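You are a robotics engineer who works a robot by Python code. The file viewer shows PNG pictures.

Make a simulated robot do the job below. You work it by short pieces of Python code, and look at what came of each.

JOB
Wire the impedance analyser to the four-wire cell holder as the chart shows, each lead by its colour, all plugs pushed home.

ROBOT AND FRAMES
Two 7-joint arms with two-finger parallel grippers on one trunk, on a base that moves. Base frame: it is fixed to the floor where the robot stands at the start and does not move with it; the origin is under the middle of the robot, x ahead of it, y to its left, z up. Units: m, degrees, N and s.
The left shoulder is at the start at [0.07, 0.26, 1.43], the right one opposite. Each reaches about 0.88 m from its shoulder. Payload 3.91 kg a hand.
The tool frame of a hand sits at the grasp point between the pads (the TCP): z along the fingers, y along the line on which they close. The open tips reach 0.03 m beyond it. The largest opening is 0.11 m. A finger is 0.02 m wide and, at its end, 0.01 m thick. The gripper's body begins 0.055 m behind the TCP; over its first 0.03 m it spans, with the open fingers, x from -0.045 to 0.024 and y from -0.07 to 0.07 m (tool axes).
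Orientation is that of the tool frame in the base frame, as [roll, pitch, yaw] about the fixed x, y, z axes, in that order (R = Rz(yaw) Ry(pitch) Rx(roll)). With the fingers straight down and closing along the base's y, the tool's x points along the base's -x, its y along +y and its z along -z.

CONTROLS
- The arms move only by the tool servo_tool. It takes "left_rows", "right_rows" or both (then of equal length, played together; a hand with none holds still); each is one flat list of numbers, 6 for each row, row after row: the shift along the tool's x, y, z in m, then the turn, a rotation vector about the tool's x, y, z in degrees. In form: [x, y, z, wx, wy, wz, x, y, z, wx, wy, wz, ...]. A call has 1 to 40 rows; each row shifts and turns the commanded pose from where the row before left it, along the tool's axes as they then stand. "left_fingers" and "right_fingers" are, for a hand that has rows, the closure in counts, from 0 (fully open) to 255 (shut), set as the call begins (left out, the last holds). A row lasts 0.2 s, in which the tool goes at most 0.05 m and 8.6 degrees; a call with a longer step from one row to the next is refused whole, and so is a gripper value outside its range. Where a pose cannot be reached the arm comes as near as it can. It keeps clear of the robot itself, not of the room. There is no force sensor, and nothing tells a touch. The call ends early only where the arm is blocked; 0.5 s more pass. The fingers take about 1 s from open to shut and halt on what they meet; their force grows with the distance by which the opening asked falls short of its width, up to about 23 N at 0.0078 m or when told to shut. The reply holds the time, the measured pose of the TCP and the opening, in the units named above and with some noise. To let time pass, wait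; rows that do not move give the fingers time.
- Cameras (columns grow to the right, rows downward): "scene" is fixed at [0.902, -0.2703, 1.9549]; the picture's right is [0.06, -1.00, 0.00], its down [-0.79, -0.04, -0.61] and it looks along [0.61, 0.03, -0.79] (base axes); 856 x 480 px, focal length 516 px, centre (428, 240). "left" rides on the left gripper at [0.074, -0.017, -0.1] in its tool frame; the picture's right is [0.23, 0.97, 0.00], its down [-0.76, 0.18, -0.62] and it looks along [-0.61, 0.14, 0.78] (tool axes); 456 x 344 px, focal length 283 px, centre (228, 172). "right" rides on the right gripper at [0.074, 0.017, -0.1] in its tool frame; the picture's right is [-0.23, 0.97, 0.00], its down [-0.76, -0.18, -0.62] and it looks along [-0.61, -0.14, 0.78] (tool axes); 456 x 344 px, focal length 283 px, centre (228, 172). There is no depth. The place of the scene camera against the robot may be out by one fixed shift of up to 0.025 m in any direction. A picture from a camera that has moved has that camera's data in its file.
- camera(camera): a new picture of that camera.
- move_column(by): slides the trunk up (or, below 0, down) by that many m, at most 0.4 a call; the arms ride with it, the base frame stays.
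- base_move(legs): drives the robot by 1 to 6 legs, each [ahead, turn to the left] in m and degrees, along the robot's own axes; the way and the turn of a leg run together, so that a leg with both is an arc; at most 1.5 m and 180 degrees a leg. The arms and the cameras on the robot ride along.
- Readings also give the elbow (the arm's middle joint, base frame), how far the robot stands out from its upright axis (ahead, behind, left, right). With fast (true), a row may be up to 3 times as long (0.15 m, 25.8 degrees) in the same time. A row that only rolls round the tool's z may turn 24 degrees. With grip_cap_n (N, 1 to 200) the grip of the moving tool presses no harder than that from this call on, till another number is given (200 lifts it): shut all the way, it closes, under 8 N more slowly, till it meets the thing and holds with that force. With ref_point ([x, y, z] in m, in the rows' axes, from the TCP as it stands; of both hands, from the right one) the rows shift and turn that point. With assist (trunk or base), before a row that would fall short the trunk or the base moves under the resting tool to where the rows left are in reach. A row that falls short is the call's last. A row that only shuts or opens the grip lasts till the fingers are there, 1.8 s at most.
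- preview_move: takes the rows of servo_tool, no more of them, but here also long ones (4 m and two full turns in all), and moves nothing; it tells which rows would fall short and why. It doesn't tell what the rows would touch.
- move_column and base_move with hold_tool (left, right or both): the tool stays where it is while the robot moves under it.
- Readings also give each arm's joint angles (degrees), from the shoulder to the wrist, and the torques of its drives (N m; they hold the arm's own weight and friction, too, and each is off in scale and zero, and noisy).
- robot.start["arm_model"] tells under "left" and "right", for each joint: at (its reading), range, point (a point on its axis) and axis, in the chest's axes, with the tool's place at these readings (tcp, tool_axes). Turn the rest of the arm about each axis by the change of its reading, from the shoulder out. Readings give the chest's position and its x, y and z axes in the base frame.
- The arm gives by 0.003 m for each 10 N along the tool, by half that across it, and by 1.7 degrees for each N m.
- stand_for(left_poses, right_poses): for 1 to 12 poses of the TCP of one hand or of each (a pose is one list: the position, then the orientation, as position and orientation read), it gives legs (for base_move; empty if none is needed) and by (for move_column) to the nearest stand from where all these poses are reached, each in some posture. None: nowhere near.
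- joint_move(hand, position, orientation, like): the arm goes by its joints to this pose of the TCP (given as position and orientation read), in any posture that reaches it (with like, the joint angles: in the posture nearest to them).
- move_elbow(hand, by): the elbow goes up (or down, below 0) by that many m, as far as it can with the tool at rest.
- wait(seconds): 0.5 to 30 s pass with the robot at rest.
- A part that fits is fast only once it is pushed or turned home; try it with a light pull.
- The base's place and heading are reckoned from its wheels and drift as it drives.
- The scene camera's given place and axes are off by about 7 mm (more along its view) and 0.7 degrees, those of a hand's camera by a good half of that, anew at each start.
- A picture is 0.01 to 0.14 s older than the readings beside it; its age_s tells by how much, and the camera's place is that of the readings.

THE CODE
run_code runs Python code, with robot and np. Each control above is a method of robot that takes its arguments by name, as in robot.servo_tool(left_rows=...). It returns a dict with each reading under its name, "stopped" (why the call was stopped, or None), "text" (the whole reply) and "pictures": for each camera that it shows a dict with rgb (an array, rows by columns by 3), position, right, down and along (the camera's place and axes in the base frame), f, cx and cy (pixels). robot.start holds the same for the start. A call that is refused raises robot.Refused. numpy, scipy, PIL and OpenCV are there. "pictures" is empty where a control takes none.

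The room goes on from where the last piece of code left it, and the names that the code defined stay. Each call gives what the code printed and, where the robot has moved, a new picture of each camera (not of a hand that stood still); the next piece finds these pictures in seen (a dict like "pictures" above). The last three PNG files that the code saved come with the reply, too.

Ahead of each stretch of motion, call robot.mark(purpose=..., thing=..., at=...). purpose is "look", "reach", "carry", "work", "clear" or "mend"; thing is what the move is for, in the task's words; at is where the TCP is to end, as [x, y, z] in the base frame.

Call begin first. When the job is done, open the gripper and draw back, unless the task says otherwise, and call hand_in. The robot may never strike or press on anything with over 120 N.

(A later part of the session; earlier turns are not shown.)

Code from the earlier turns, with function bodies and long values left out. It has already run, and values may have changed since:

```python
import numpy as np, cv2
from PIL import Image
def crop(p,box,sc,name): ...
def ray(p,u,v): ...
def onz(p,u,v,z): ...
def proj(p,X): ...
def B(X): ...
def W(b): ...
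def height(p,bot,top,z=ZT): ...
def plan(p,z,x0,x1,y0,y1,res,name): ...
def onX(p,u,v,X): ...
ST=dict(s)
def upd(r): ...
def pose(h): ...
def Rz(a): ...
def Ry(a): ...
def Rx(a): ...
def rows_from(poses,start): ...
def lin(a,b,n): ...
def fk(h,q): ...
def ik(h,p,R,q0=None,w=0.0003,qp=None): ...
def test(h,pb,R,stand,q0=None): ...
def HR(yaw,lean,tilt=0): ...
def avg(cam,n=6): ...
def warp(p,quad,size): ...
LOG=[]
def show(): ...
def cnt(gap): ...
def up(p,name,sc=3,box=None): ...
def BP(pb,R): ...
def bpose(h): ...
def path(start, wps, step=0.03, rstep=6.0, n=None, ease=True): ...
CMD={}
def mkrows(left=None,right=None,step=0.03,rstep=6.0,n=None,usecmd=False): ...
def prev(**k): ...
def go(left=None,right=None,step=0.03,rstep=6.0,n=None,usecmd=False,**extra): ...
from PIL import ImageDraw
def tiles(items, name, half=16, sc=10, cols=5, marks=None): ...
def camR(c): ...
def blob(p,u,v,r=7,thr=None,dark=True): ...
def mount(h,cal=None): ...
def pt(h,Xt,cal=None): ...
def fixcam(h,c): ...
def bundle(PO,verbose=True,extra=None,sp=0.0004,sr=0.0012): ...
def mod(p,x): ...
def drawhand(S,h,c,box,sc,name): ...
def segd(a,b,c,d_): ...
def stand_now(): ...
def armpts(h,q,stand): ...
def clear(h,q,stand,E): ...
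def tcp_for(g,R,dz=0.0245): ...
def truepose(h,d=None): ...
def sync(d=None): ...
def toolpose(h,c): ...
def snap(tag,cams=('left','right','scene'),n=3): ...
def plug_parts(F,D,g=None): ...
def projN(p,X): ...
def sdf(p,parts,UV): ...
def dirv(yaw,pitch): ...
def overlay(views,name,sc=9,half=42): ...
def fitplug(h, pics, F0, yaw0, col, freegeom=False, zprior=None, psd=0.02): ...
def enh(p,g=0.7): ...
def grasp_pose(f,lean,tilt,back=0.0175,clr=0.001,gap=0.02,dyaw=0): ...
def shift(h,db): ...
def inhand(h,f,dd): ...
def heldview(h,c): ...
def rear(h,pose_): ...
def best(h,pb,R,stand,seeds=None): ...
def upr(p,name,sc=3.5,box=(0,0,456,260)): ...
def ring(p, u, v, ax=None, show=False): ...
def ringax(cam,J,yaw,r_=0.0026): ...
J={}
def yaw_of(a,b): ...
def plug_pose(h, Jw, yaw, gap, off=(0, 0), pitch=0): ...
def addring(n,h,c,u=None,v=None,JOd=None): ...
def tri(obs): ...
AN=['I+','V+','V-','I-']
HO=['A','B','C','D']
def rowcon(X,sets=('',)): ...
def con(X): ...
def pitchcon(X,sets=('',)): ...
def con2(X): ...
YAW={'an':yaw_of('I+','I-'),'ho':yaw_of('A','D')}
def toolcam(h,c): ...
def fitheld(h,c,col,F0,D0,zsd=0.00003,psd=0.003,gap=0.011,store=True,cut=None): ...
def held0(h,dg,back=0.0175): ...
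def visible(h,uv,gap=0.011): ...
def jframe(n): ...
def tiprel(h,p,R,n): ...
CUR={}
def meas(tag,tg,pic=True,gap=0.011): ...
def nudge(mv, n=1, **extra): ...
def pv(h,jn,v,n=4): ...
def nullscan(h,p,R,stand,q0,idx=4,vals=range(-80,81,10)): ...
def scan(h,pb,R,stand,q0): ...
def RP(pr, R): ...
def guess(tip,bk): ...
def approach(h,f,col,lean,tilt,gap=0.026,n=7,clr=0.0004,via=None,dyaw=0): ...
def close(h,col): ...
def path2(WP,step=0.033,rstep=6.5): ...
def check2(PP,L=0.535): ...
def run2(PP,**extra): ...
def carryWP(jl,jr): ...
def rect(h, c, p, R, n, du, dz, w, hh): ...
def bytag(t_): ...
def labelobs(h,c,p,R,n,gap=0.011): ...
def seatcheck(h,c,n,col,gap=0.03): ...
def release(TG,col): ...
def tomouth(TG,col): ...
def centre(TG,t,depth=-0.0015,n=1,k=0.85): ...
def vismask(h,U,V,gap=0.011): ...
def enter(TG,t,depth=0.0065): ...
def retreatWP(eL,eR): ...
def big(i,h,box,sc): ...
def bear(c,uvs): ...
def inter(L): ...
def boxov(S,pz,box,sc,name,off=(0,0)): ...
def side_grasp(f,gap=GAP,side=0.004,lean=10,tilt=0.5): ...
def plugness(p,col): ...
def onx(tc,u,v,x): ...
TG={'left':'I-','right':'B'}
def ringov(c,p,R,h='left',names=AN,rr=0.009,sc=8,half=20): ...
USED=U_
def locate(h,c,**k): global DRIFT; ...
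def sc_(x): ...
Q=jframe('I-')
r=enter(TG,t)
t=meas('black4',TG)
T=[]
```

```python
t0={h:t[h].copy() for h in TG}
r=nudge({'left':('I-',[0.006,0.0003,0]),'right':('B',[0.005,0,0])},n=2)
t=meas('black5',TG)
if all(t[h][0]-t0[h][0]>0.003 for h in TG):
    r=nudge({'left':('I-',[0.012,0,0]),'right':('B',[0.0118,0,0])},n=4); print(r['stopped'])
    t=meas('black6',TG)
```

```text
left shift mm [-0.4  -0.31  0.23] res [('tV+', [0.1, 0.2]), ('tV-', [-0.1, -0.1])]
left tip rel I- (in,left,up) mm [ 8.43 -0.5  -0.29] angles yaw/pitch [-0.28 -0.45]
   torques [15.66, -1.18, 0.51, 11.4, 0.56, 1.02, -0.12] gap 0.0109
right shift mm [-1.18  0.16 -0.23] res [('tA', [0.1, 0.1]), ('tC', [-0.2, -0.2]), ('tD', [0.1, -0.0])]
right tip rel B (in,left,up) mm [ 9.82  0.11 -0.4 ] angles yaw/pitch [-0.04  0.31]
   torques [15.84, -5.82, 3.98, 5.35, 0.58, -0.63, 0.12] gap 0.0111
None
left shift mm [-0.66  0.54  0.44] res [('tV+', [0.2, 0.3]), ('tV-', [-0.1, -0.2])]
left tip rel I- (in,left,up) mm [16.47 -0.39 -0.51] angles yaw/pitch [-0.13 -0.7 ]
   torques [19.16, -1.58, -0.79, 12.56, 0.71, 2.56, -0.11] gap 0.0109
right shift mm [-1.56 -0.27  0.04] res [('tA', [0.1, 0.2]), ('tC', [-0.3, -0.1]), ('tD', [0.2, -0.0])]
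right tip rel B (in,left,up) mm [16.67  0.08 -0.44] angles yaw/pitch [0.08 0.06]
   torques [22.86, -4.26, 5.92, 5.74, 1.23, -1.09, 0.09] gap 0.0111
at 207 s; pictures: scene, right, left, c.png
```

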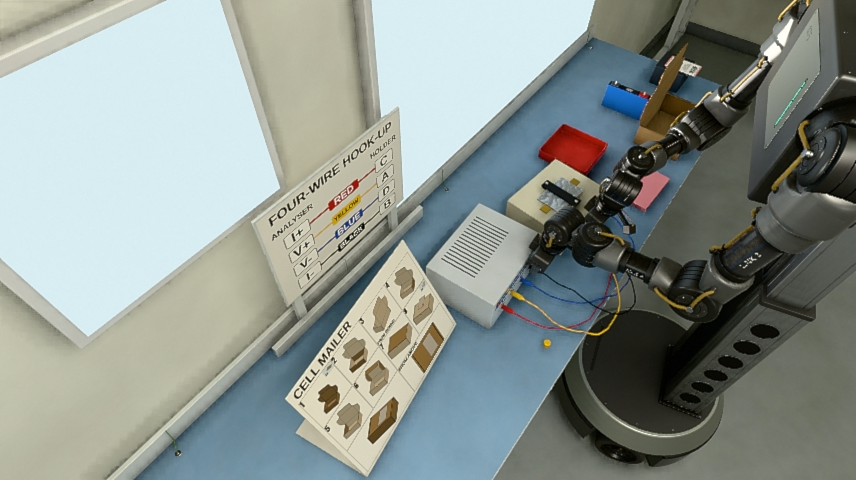

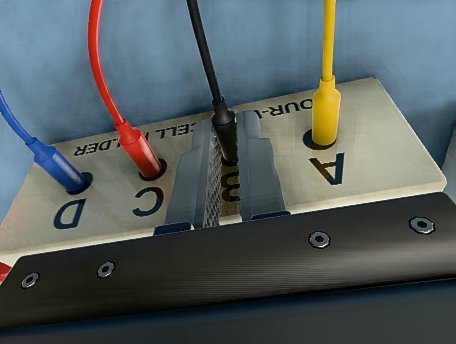

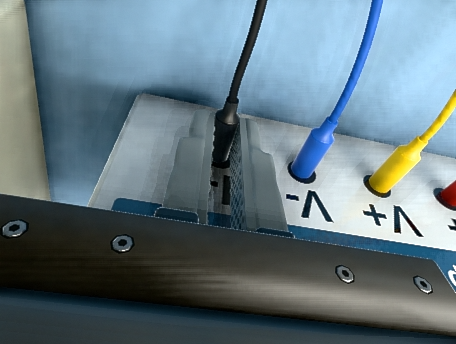

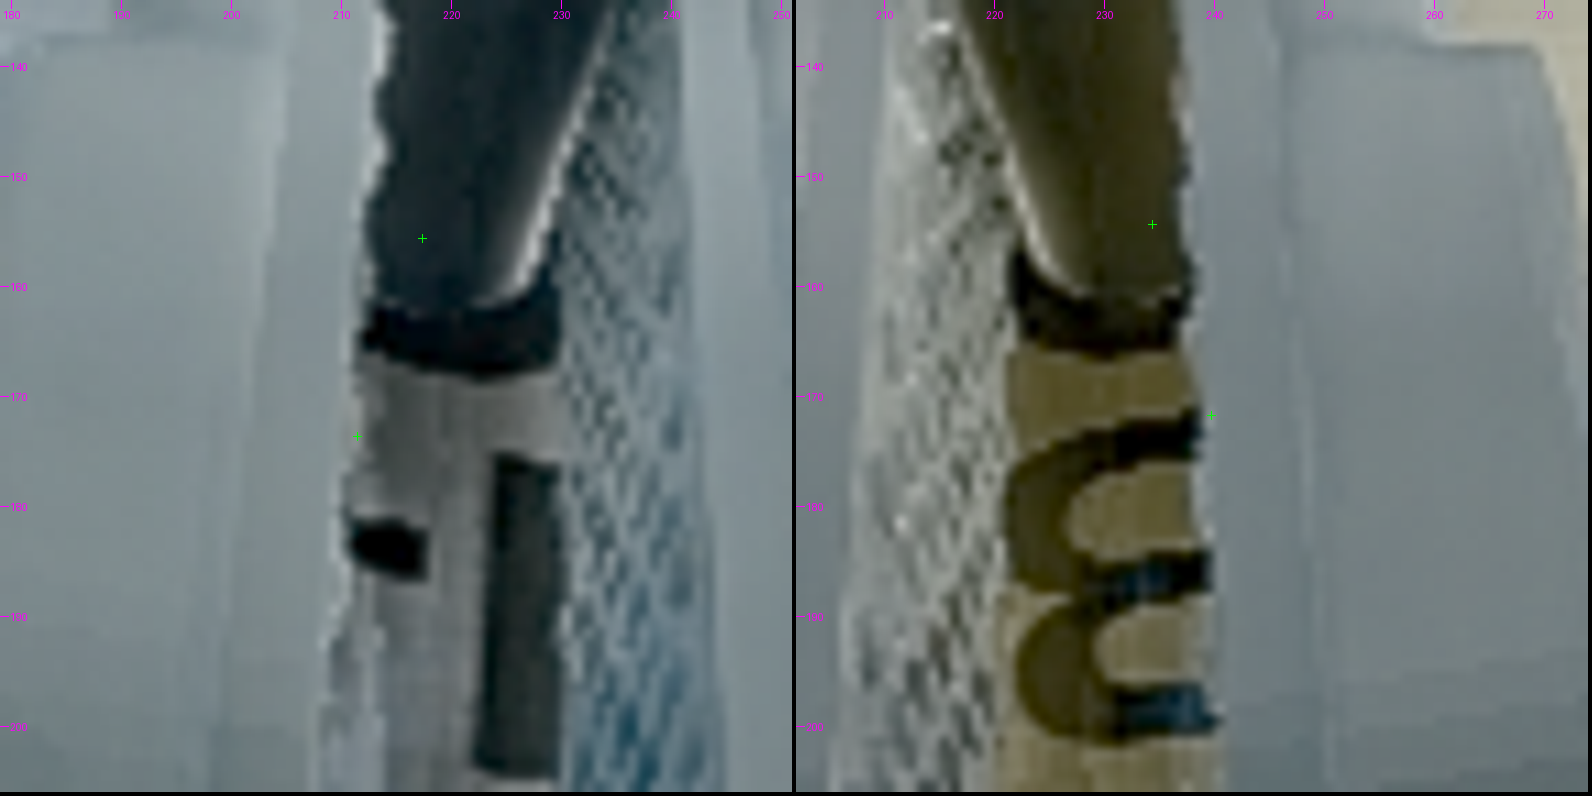

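```python
r=nudge({'left':('I-',[-0.0100,0,0]),'right':('B',[-0.0092,0,0])},n=3); print(r['stopped'])
t=meas('black7',TG)
for tag in ('yel3','yel5','yel6','blue3','blue6','blue7','black3'):
    l=[x for x in LOG if x['tag']==tag][0]; print(tag,l['st']['left_joint torques'],l['st']['right_joint torques'])
```

```text
None
left shift mm [0.16 0.6  0.46] res [('tV+', [0.1, 0.2]), ('tV-', [-0.1, -0.1])]
left tip rel I- (in,left,up) mm [16.34 -0.56 -0.19] angles yaw/pitch [-0.18  0.18]
   torques [8.36, 0.7, -0.74, 9.36, 0.42, -0.97, -0.13] gap 0.0109
right shift mm [-0.99 -0.52  0.42] res [('tA', [0.2, 0.2]), ('tC', [-0.4, -0.1]), ('tD', [0.2, -0.1])]
right tip rel B (in,left,up) mm [17.06  0.01 -0.45] angles yaw/pitch [-0.27  0.47]
   torques [12.37, -10.06, 2.23, 5.17, 0.25, 0.19, 0.15] gap 0.0111
yel3 [10.01, 0.66, -1.73, 8.85, 0.04, 0.33, -0.25] [16.44, -11.54, 3.44, 5.39, 0.32, -0.46, 0.16]
yel5 [21.08, -1.47, -4.21, 13.03, -0.35, 3.02, -0.16] [29.17, -4.91, 5.49, 4.38, 1.28, -3.16, 0.08]
yel6 [9.71, -0.52, -2.59, 8.14, -0.06, -0.16, -0.28] [18.26, -12.41, 3.59, 5.28, 0.45, 0.07, 0.08]
blue3 [9.81, 0.78, -1.73, 9.09, 0.2, 0.38, -0.17] [11.2, -1.61, 2.97, 5.58, 0.34, -0.17, 0.08]
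blue6 [20.14, -1.21, -1.33, 11.82, 0.54, 2.81, -0.16] [21.71, 1.42, 6.04, 5.2, 1.36, -1.36, 0.09]
blue7 [7.1, 0.98, -0.32, 7.99, 0.13, -0.61, -0.18] [6.72, -2.77, 1.74, 4.53, -0.07, 0.51, 0.11]
black3 [9.53, -1.08, -0.61, 9.22, -0.01, 0.42, -0.33] [12.94, -8.49, 3.03, 5.54, 0.33, -0.22, 0.1]
at 208 s; pictures: scene, c.png
```

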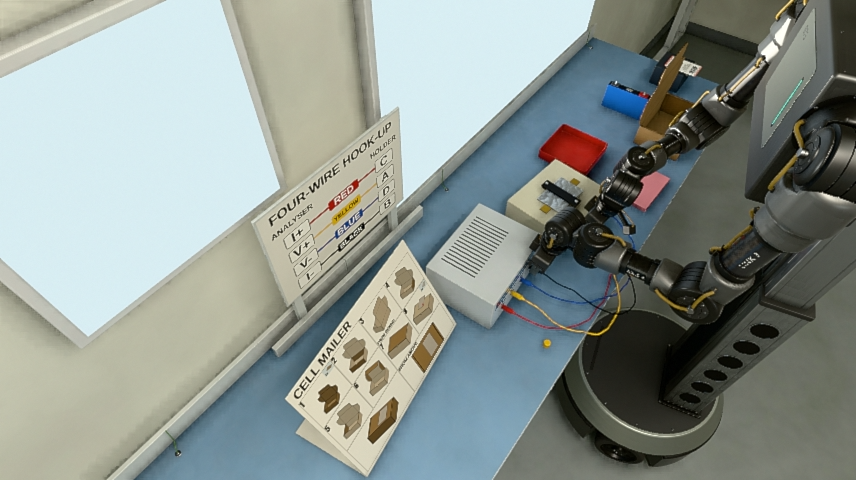

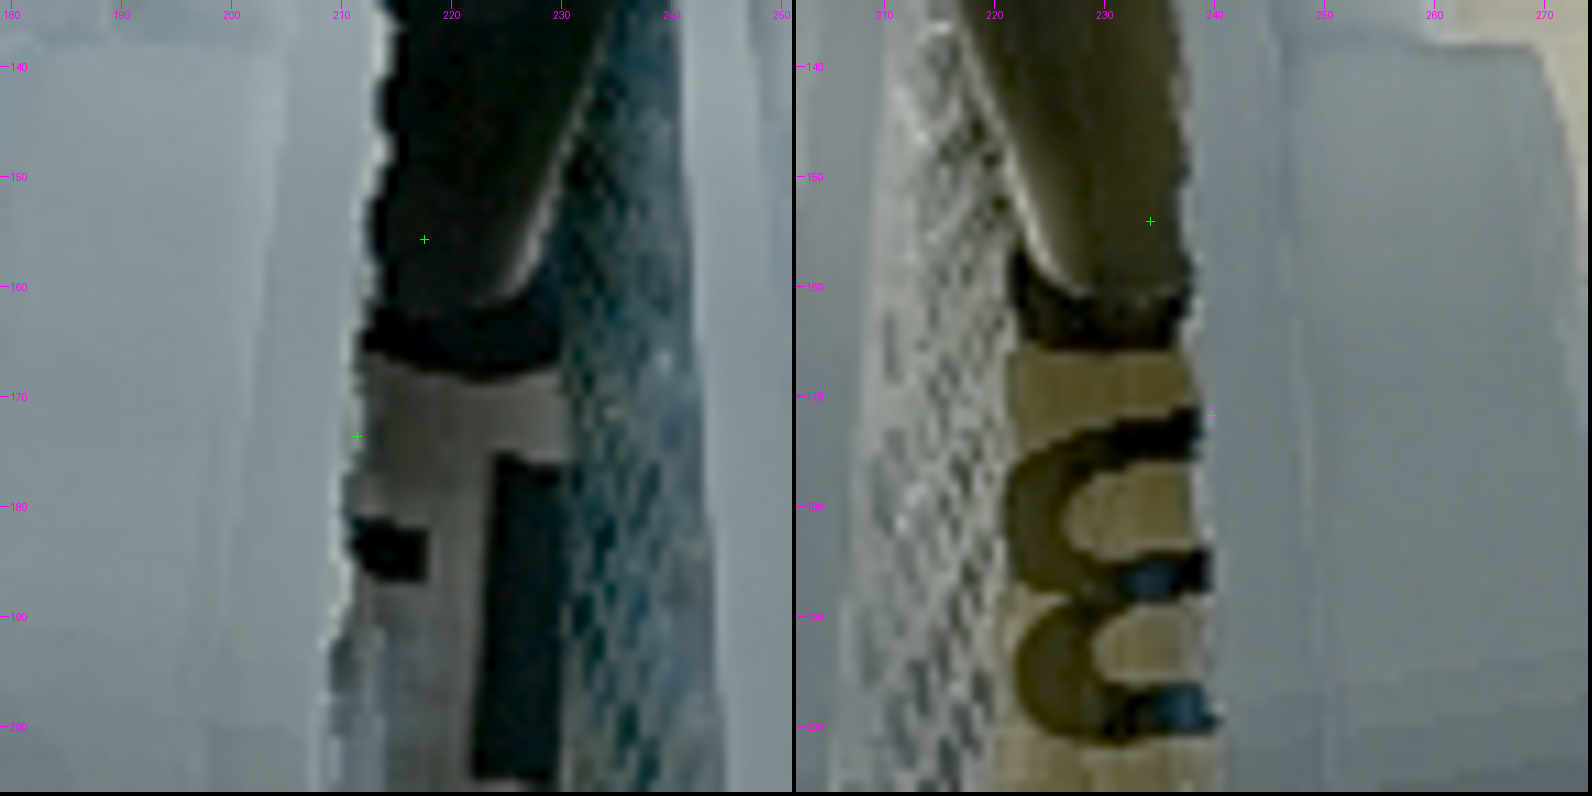

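```python
USED|={'I-','B'}
eL=BP((0.125,-0.435,0.99),HR(22,20,10)); eR=BP((0.085,-0.755,0.99),HR(-22,24,12))
robot.mark(purpose='clear',thing='black lead',at=[float(v) for v in eL[0]])
V=release(TG,'black'); overlay(V,'a.png',sc=8,half=50)
d=LOG[-1]
for h in TG: CMD[h]=truepose(h)
PP=path2(retreatWP(eL,eR),step=0.03)
kw={h+'_rows':rows_from(PP[h],CMD[h]) for h in PP}; print(len(PP['left']),robot.preview_move(**kw)['text'])
print(ST['left_finger_gap'],ST['right_finger_gap'])
```

```text
left shift mm [ 0.28 -0.8  -0.11] res [('tV+', [-0.0, -0.0])]
right shift mm [-0.04 -0.18 -1.14] res [('tA', [-0.1, 0.1]), ('tD', [0.1, -0.3])]
8 right hand would fall short: row 7, 8 (row 7: joint 6 at its end (1 is at the shoulder); short by 0.023 m and 4.0 degrees; no clear posture reaches the last pose from here; it does with the base -0.1 m ahead and 0.0 to the left; it does with the tool turned by [1.0, 13.0, 7.0] degrees about the base axes; with assist the robot looks for a place from which the rows are in reach)
0.03 0.03
at 209 s; pictures: scene, right, left, a.png
```

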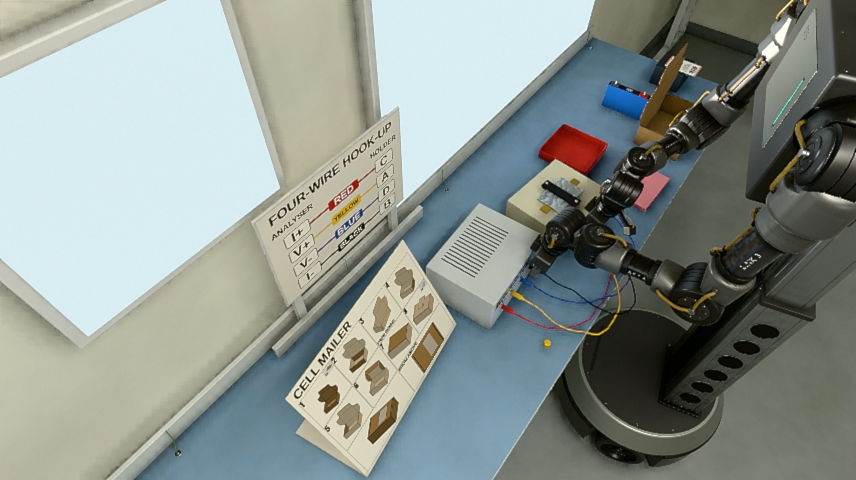

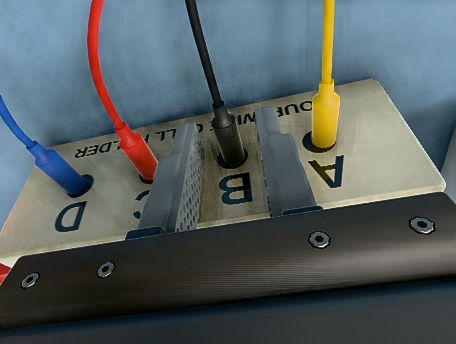

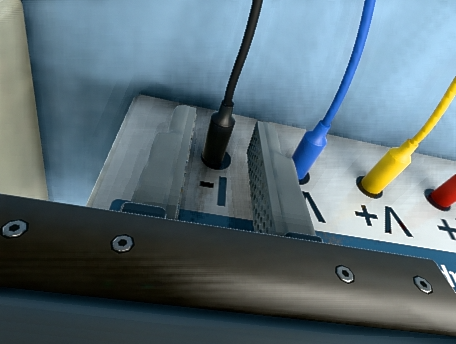

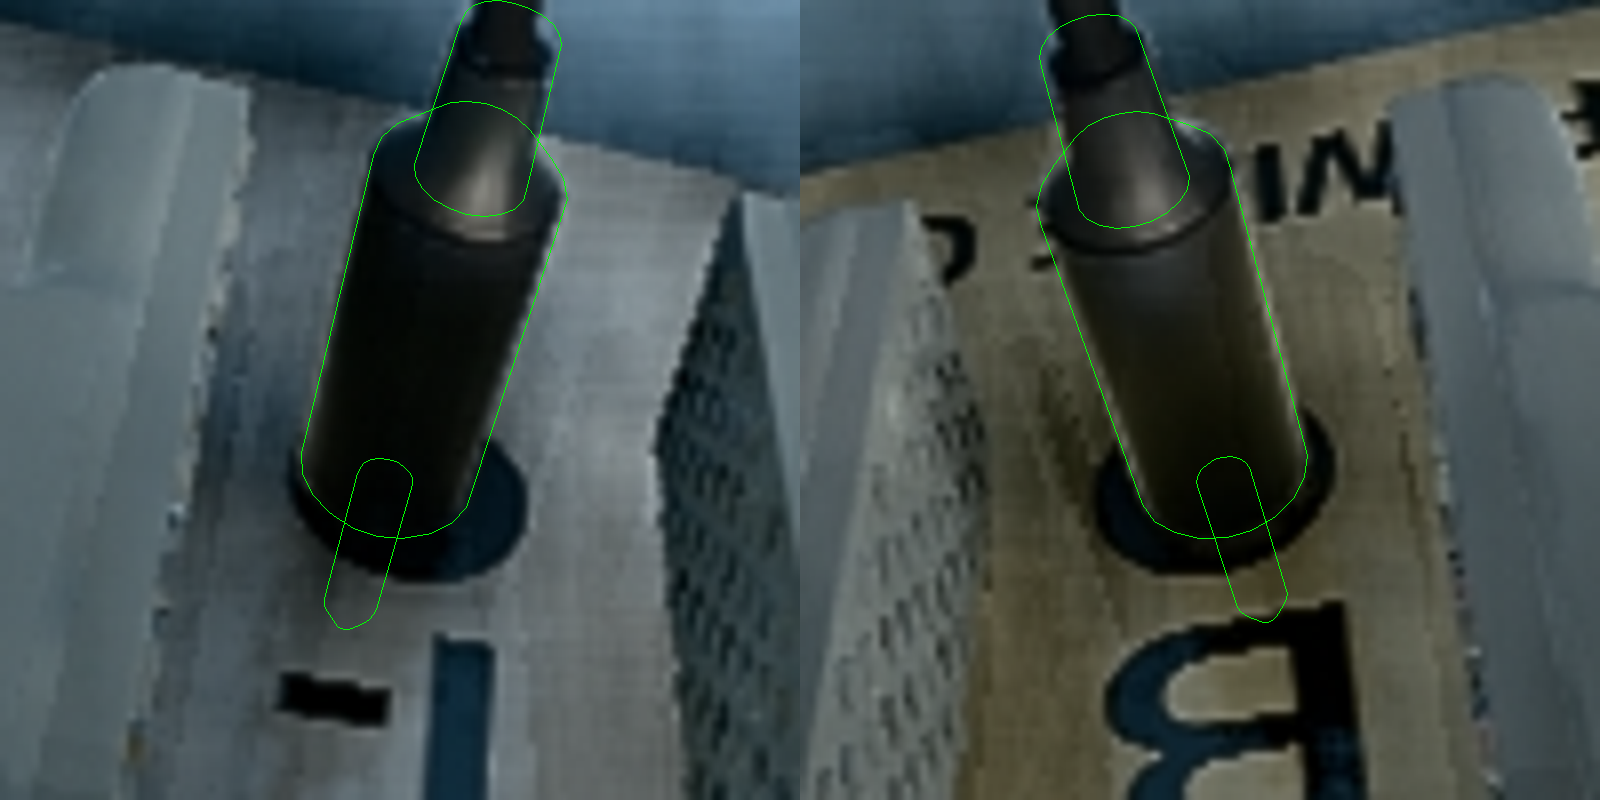

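```python
eL=BP((0.14,-0.425,1.0),HR(24,20,12))
ok=None
for eR in [BP((0.125,-0.76,0.995),HR(-24,28,16)),BP((0.13,-0.78,0.995),HR(-26,32,18)),BP((0.14,-0.79,0.99),HR(-28,32,22))]:
    PP=path2(retreatWP(eL,eR),step=0.027)
    kw={h+'_rows':rows_from(PP[h],CMD[h]) for h in PP}; t_=robot.preview_move(**kw)['text']; print(len(PP['left']),t_)
    if 'every row' in t_: ok=PP; break
if ok:
    robot.mark(purpose='clear',thing='black lead',at=[float(v) for v in eL[0]])
    r=run2(ok); print(r['stopped'])
    d=snap('final')
    Image.fromarray(d['scene']['rgb'][150:380,420:700].astype(np.uint8)).resize((1120,920),Image.LANCZOS).save('a.png')
```

```text
10 right hand would fall short: row 8, 9, 10 (row 8: joint 6 at its end (1 is at the shoulder); short by 0.013 m and 4.0 degrees; the last pose is in reach with the trunk moved by -0.4 m; with assist the robot looks for a place from which the rows are in reach)
11 right hand would fall short: row 8, 9, 10, 11 (row 8: joint 6 at its end (1 is at the shoulder); short by 0.013 m and 4.0 degrees; no clear posture reaches the last pose from here; it does with the base -0.2 m ahead and 0.0 to the left; it does with the tool turned by [1.0, 12.0, 9.0] degrees about the base axes; with assist the robot looks for a place from which the rows are in reach)
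12 right hand would fall short: row 8, 9, 10, 11, 12 (row 8: joint 6 at its end (1 is at the shoulder); short by 0.005 m and 2.0 degrees; no clear posture reaches the last pose from here; it does with the base -0.2 m ahead and 0.0 to the left; it does with the tool turned by [1.0, 11.0, 10.0] degrees about the base axes; with assist the robot looks for a place from which the rows are in reach)
at 209 s; pictures: scene
```

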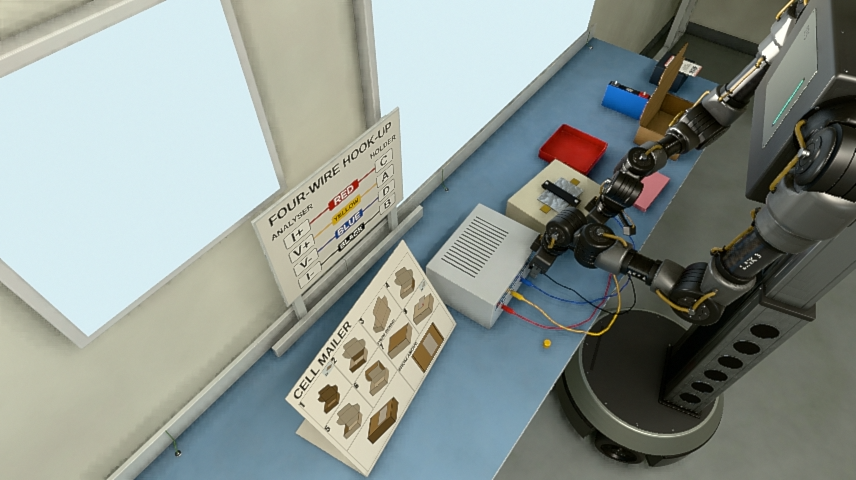

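```python
ok=None
for eR in [BP((0.13,-0.80,0.98),HR(-5,28,10)),BP((0.135,-0.85,0.99),HR(-12,28,14)),BP((0.138,-0.90,0.995),HR(-18,28,14)),RP((0.39,-0.19,1.03),HR(-55,14,22))]:
    WP=retreatWP(eL,eR); WP['right'][1]=BP(B(CMD['right'][0])+[-0.012,-0.018,0.10],HR(-6,20,4))
    PP=path2(WP,step=0.028)
    kw={h+'_rows':rows_from(PP[h],CMD[h]) for h in PP}; t_=robot.preview_move(**kw)['text']; print(len(PP['left']),t_)
    if 'every row' in t_: ok=PP; break
if ok:
    robot.mark(purpose='clear',thing='black lead',at=[float(v) for v in eL[0]])
    r=run2(ok); print(r['stopped'])
    d=snap('final')
    Image.fromarray(d['scene']['rgb'][150:380,420:700].astype(np.uint8)).resize((1120,920),Image.LANCZOS).save('a.png')
```

```text
9 every row is in reach
left err mm [ 1.7 -0.7  0.3]
right err mm [ 1.5 -1.4  0.6]
None
at 212 s; pictures: scene, right, left, a.png
```

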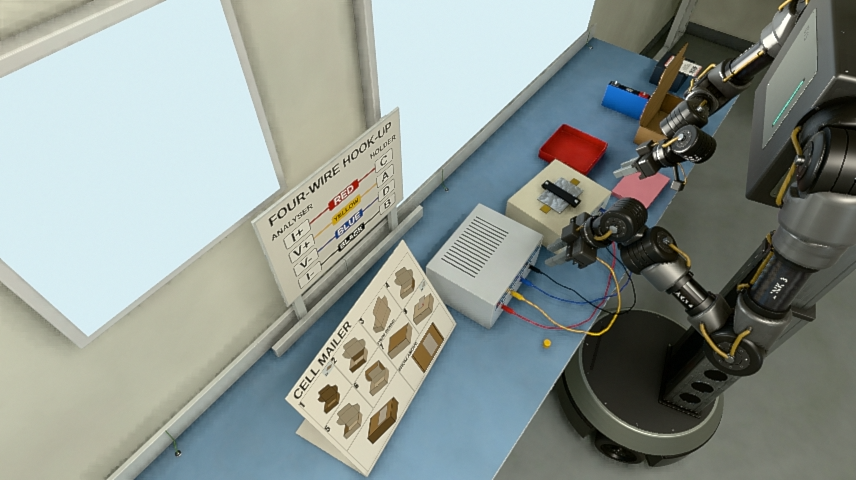

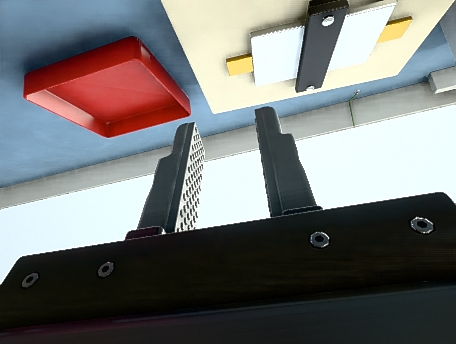

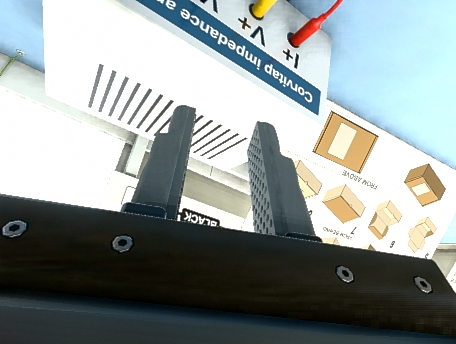

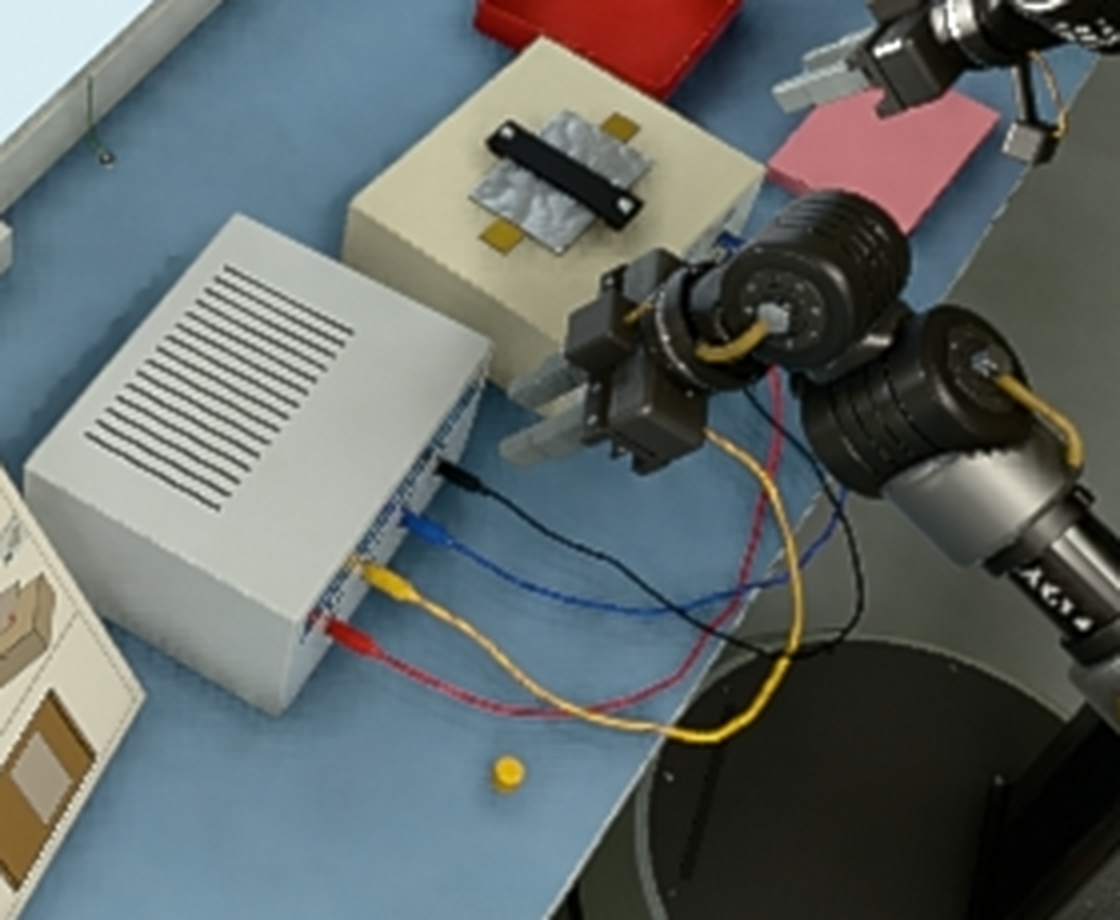

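```python
l=[x for x in LOG if x['tag']=='blackrel'][0]; l2=[x for x in LOG if x['tag']=='black7'][0]; l3=[x for x in LOG if x['tag']=='black4'][0]
Vs=[]
for h,names,ll in (('left',AN,l3),('right',HO,l2)):
    p,R,ob=locate(h,ll[h],names=names); cam=toolcam(h,ll[h])
    Vs.append([(cam,R.T@(J[n]-p),R.T@jframe(n)[:,0]) for n in names if n not in('I-','B')])
overlay(Vs[0],'a.png',sc=6,half=44); A1=np.array(Image.open('a.png')); overlay(Vs[1],'a.png',sc=6,half=44); A2=np.array(Image.open('a.png'))
Image.fromarray(np.vstack([A1,A2])).save('a.png')
s0=robot.start['pictures']['scene']['rgb']; s1=d['scene']['rgb'].astype(np.uint8)
Image.fromarray(np.vstack([s0,s1])).save('b.png')
print(ST['left_finger_gap'],ST['right_finger_gap'],[B(pose(h)[0]).round(3) for h in TG])
```

```text
left shift mm [-0.98 -1.16  0.15] res [('tI+', [-0.0, 0.2]), ('tV+', [0.2, 0.1]), ('tV-', [-0.2, -0.2])]
right shift mm [-0.99 -0.52  0.42] res [('tA', [0.2, 0.2]), ('tC', [-0.4, -0.1]), ('tD', [0.2, -0.1])]
0.03 0.03 [array([ 0.142, -0.426,  1.   ]), array([ 0.132, -0.801,  0.981])]
at 212 s; pictures: a.png, b.png
```

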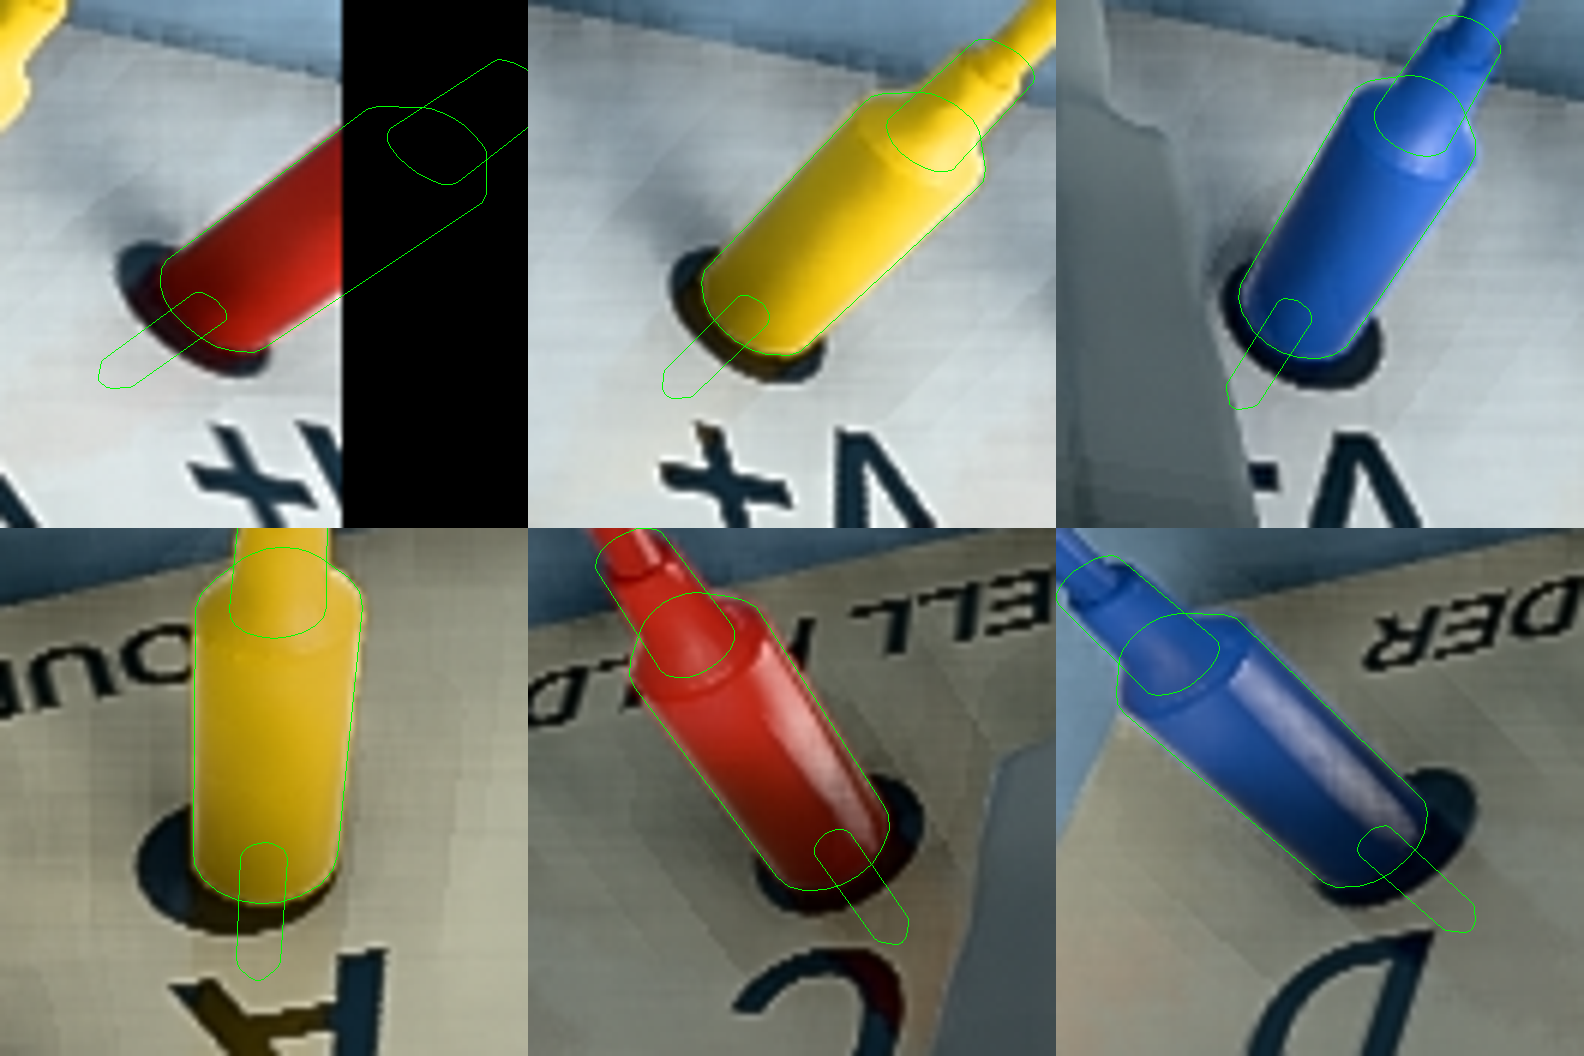

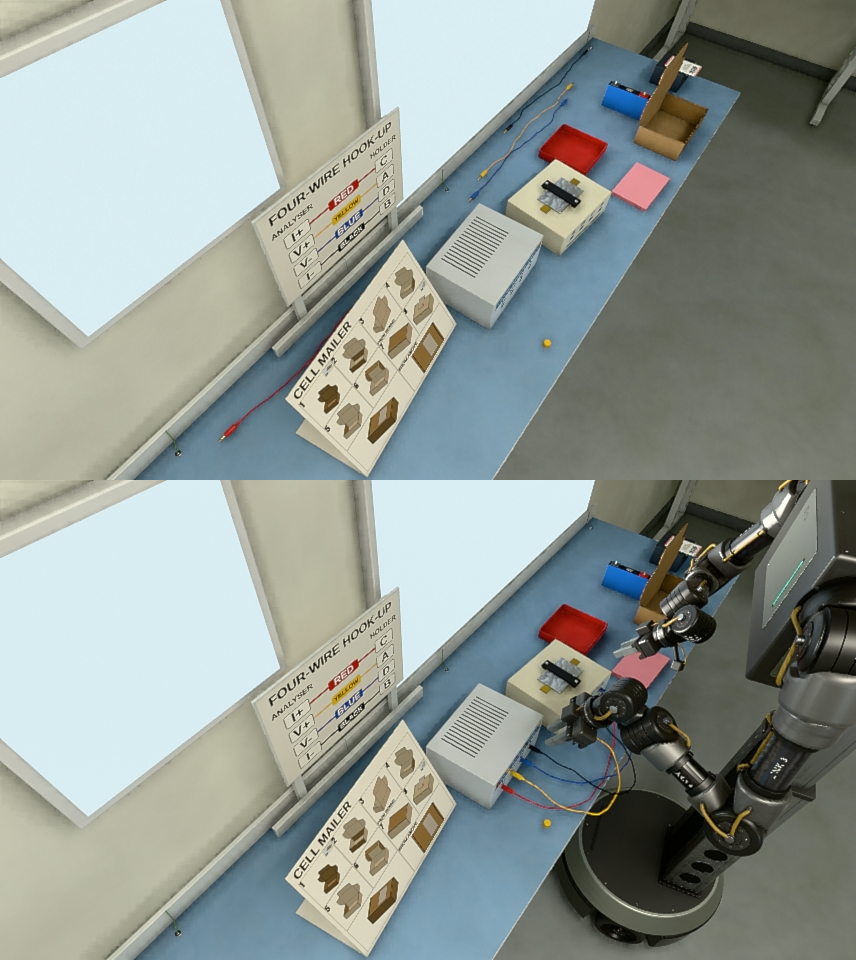

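Request:
hand_in()

```text
Handed in.
```

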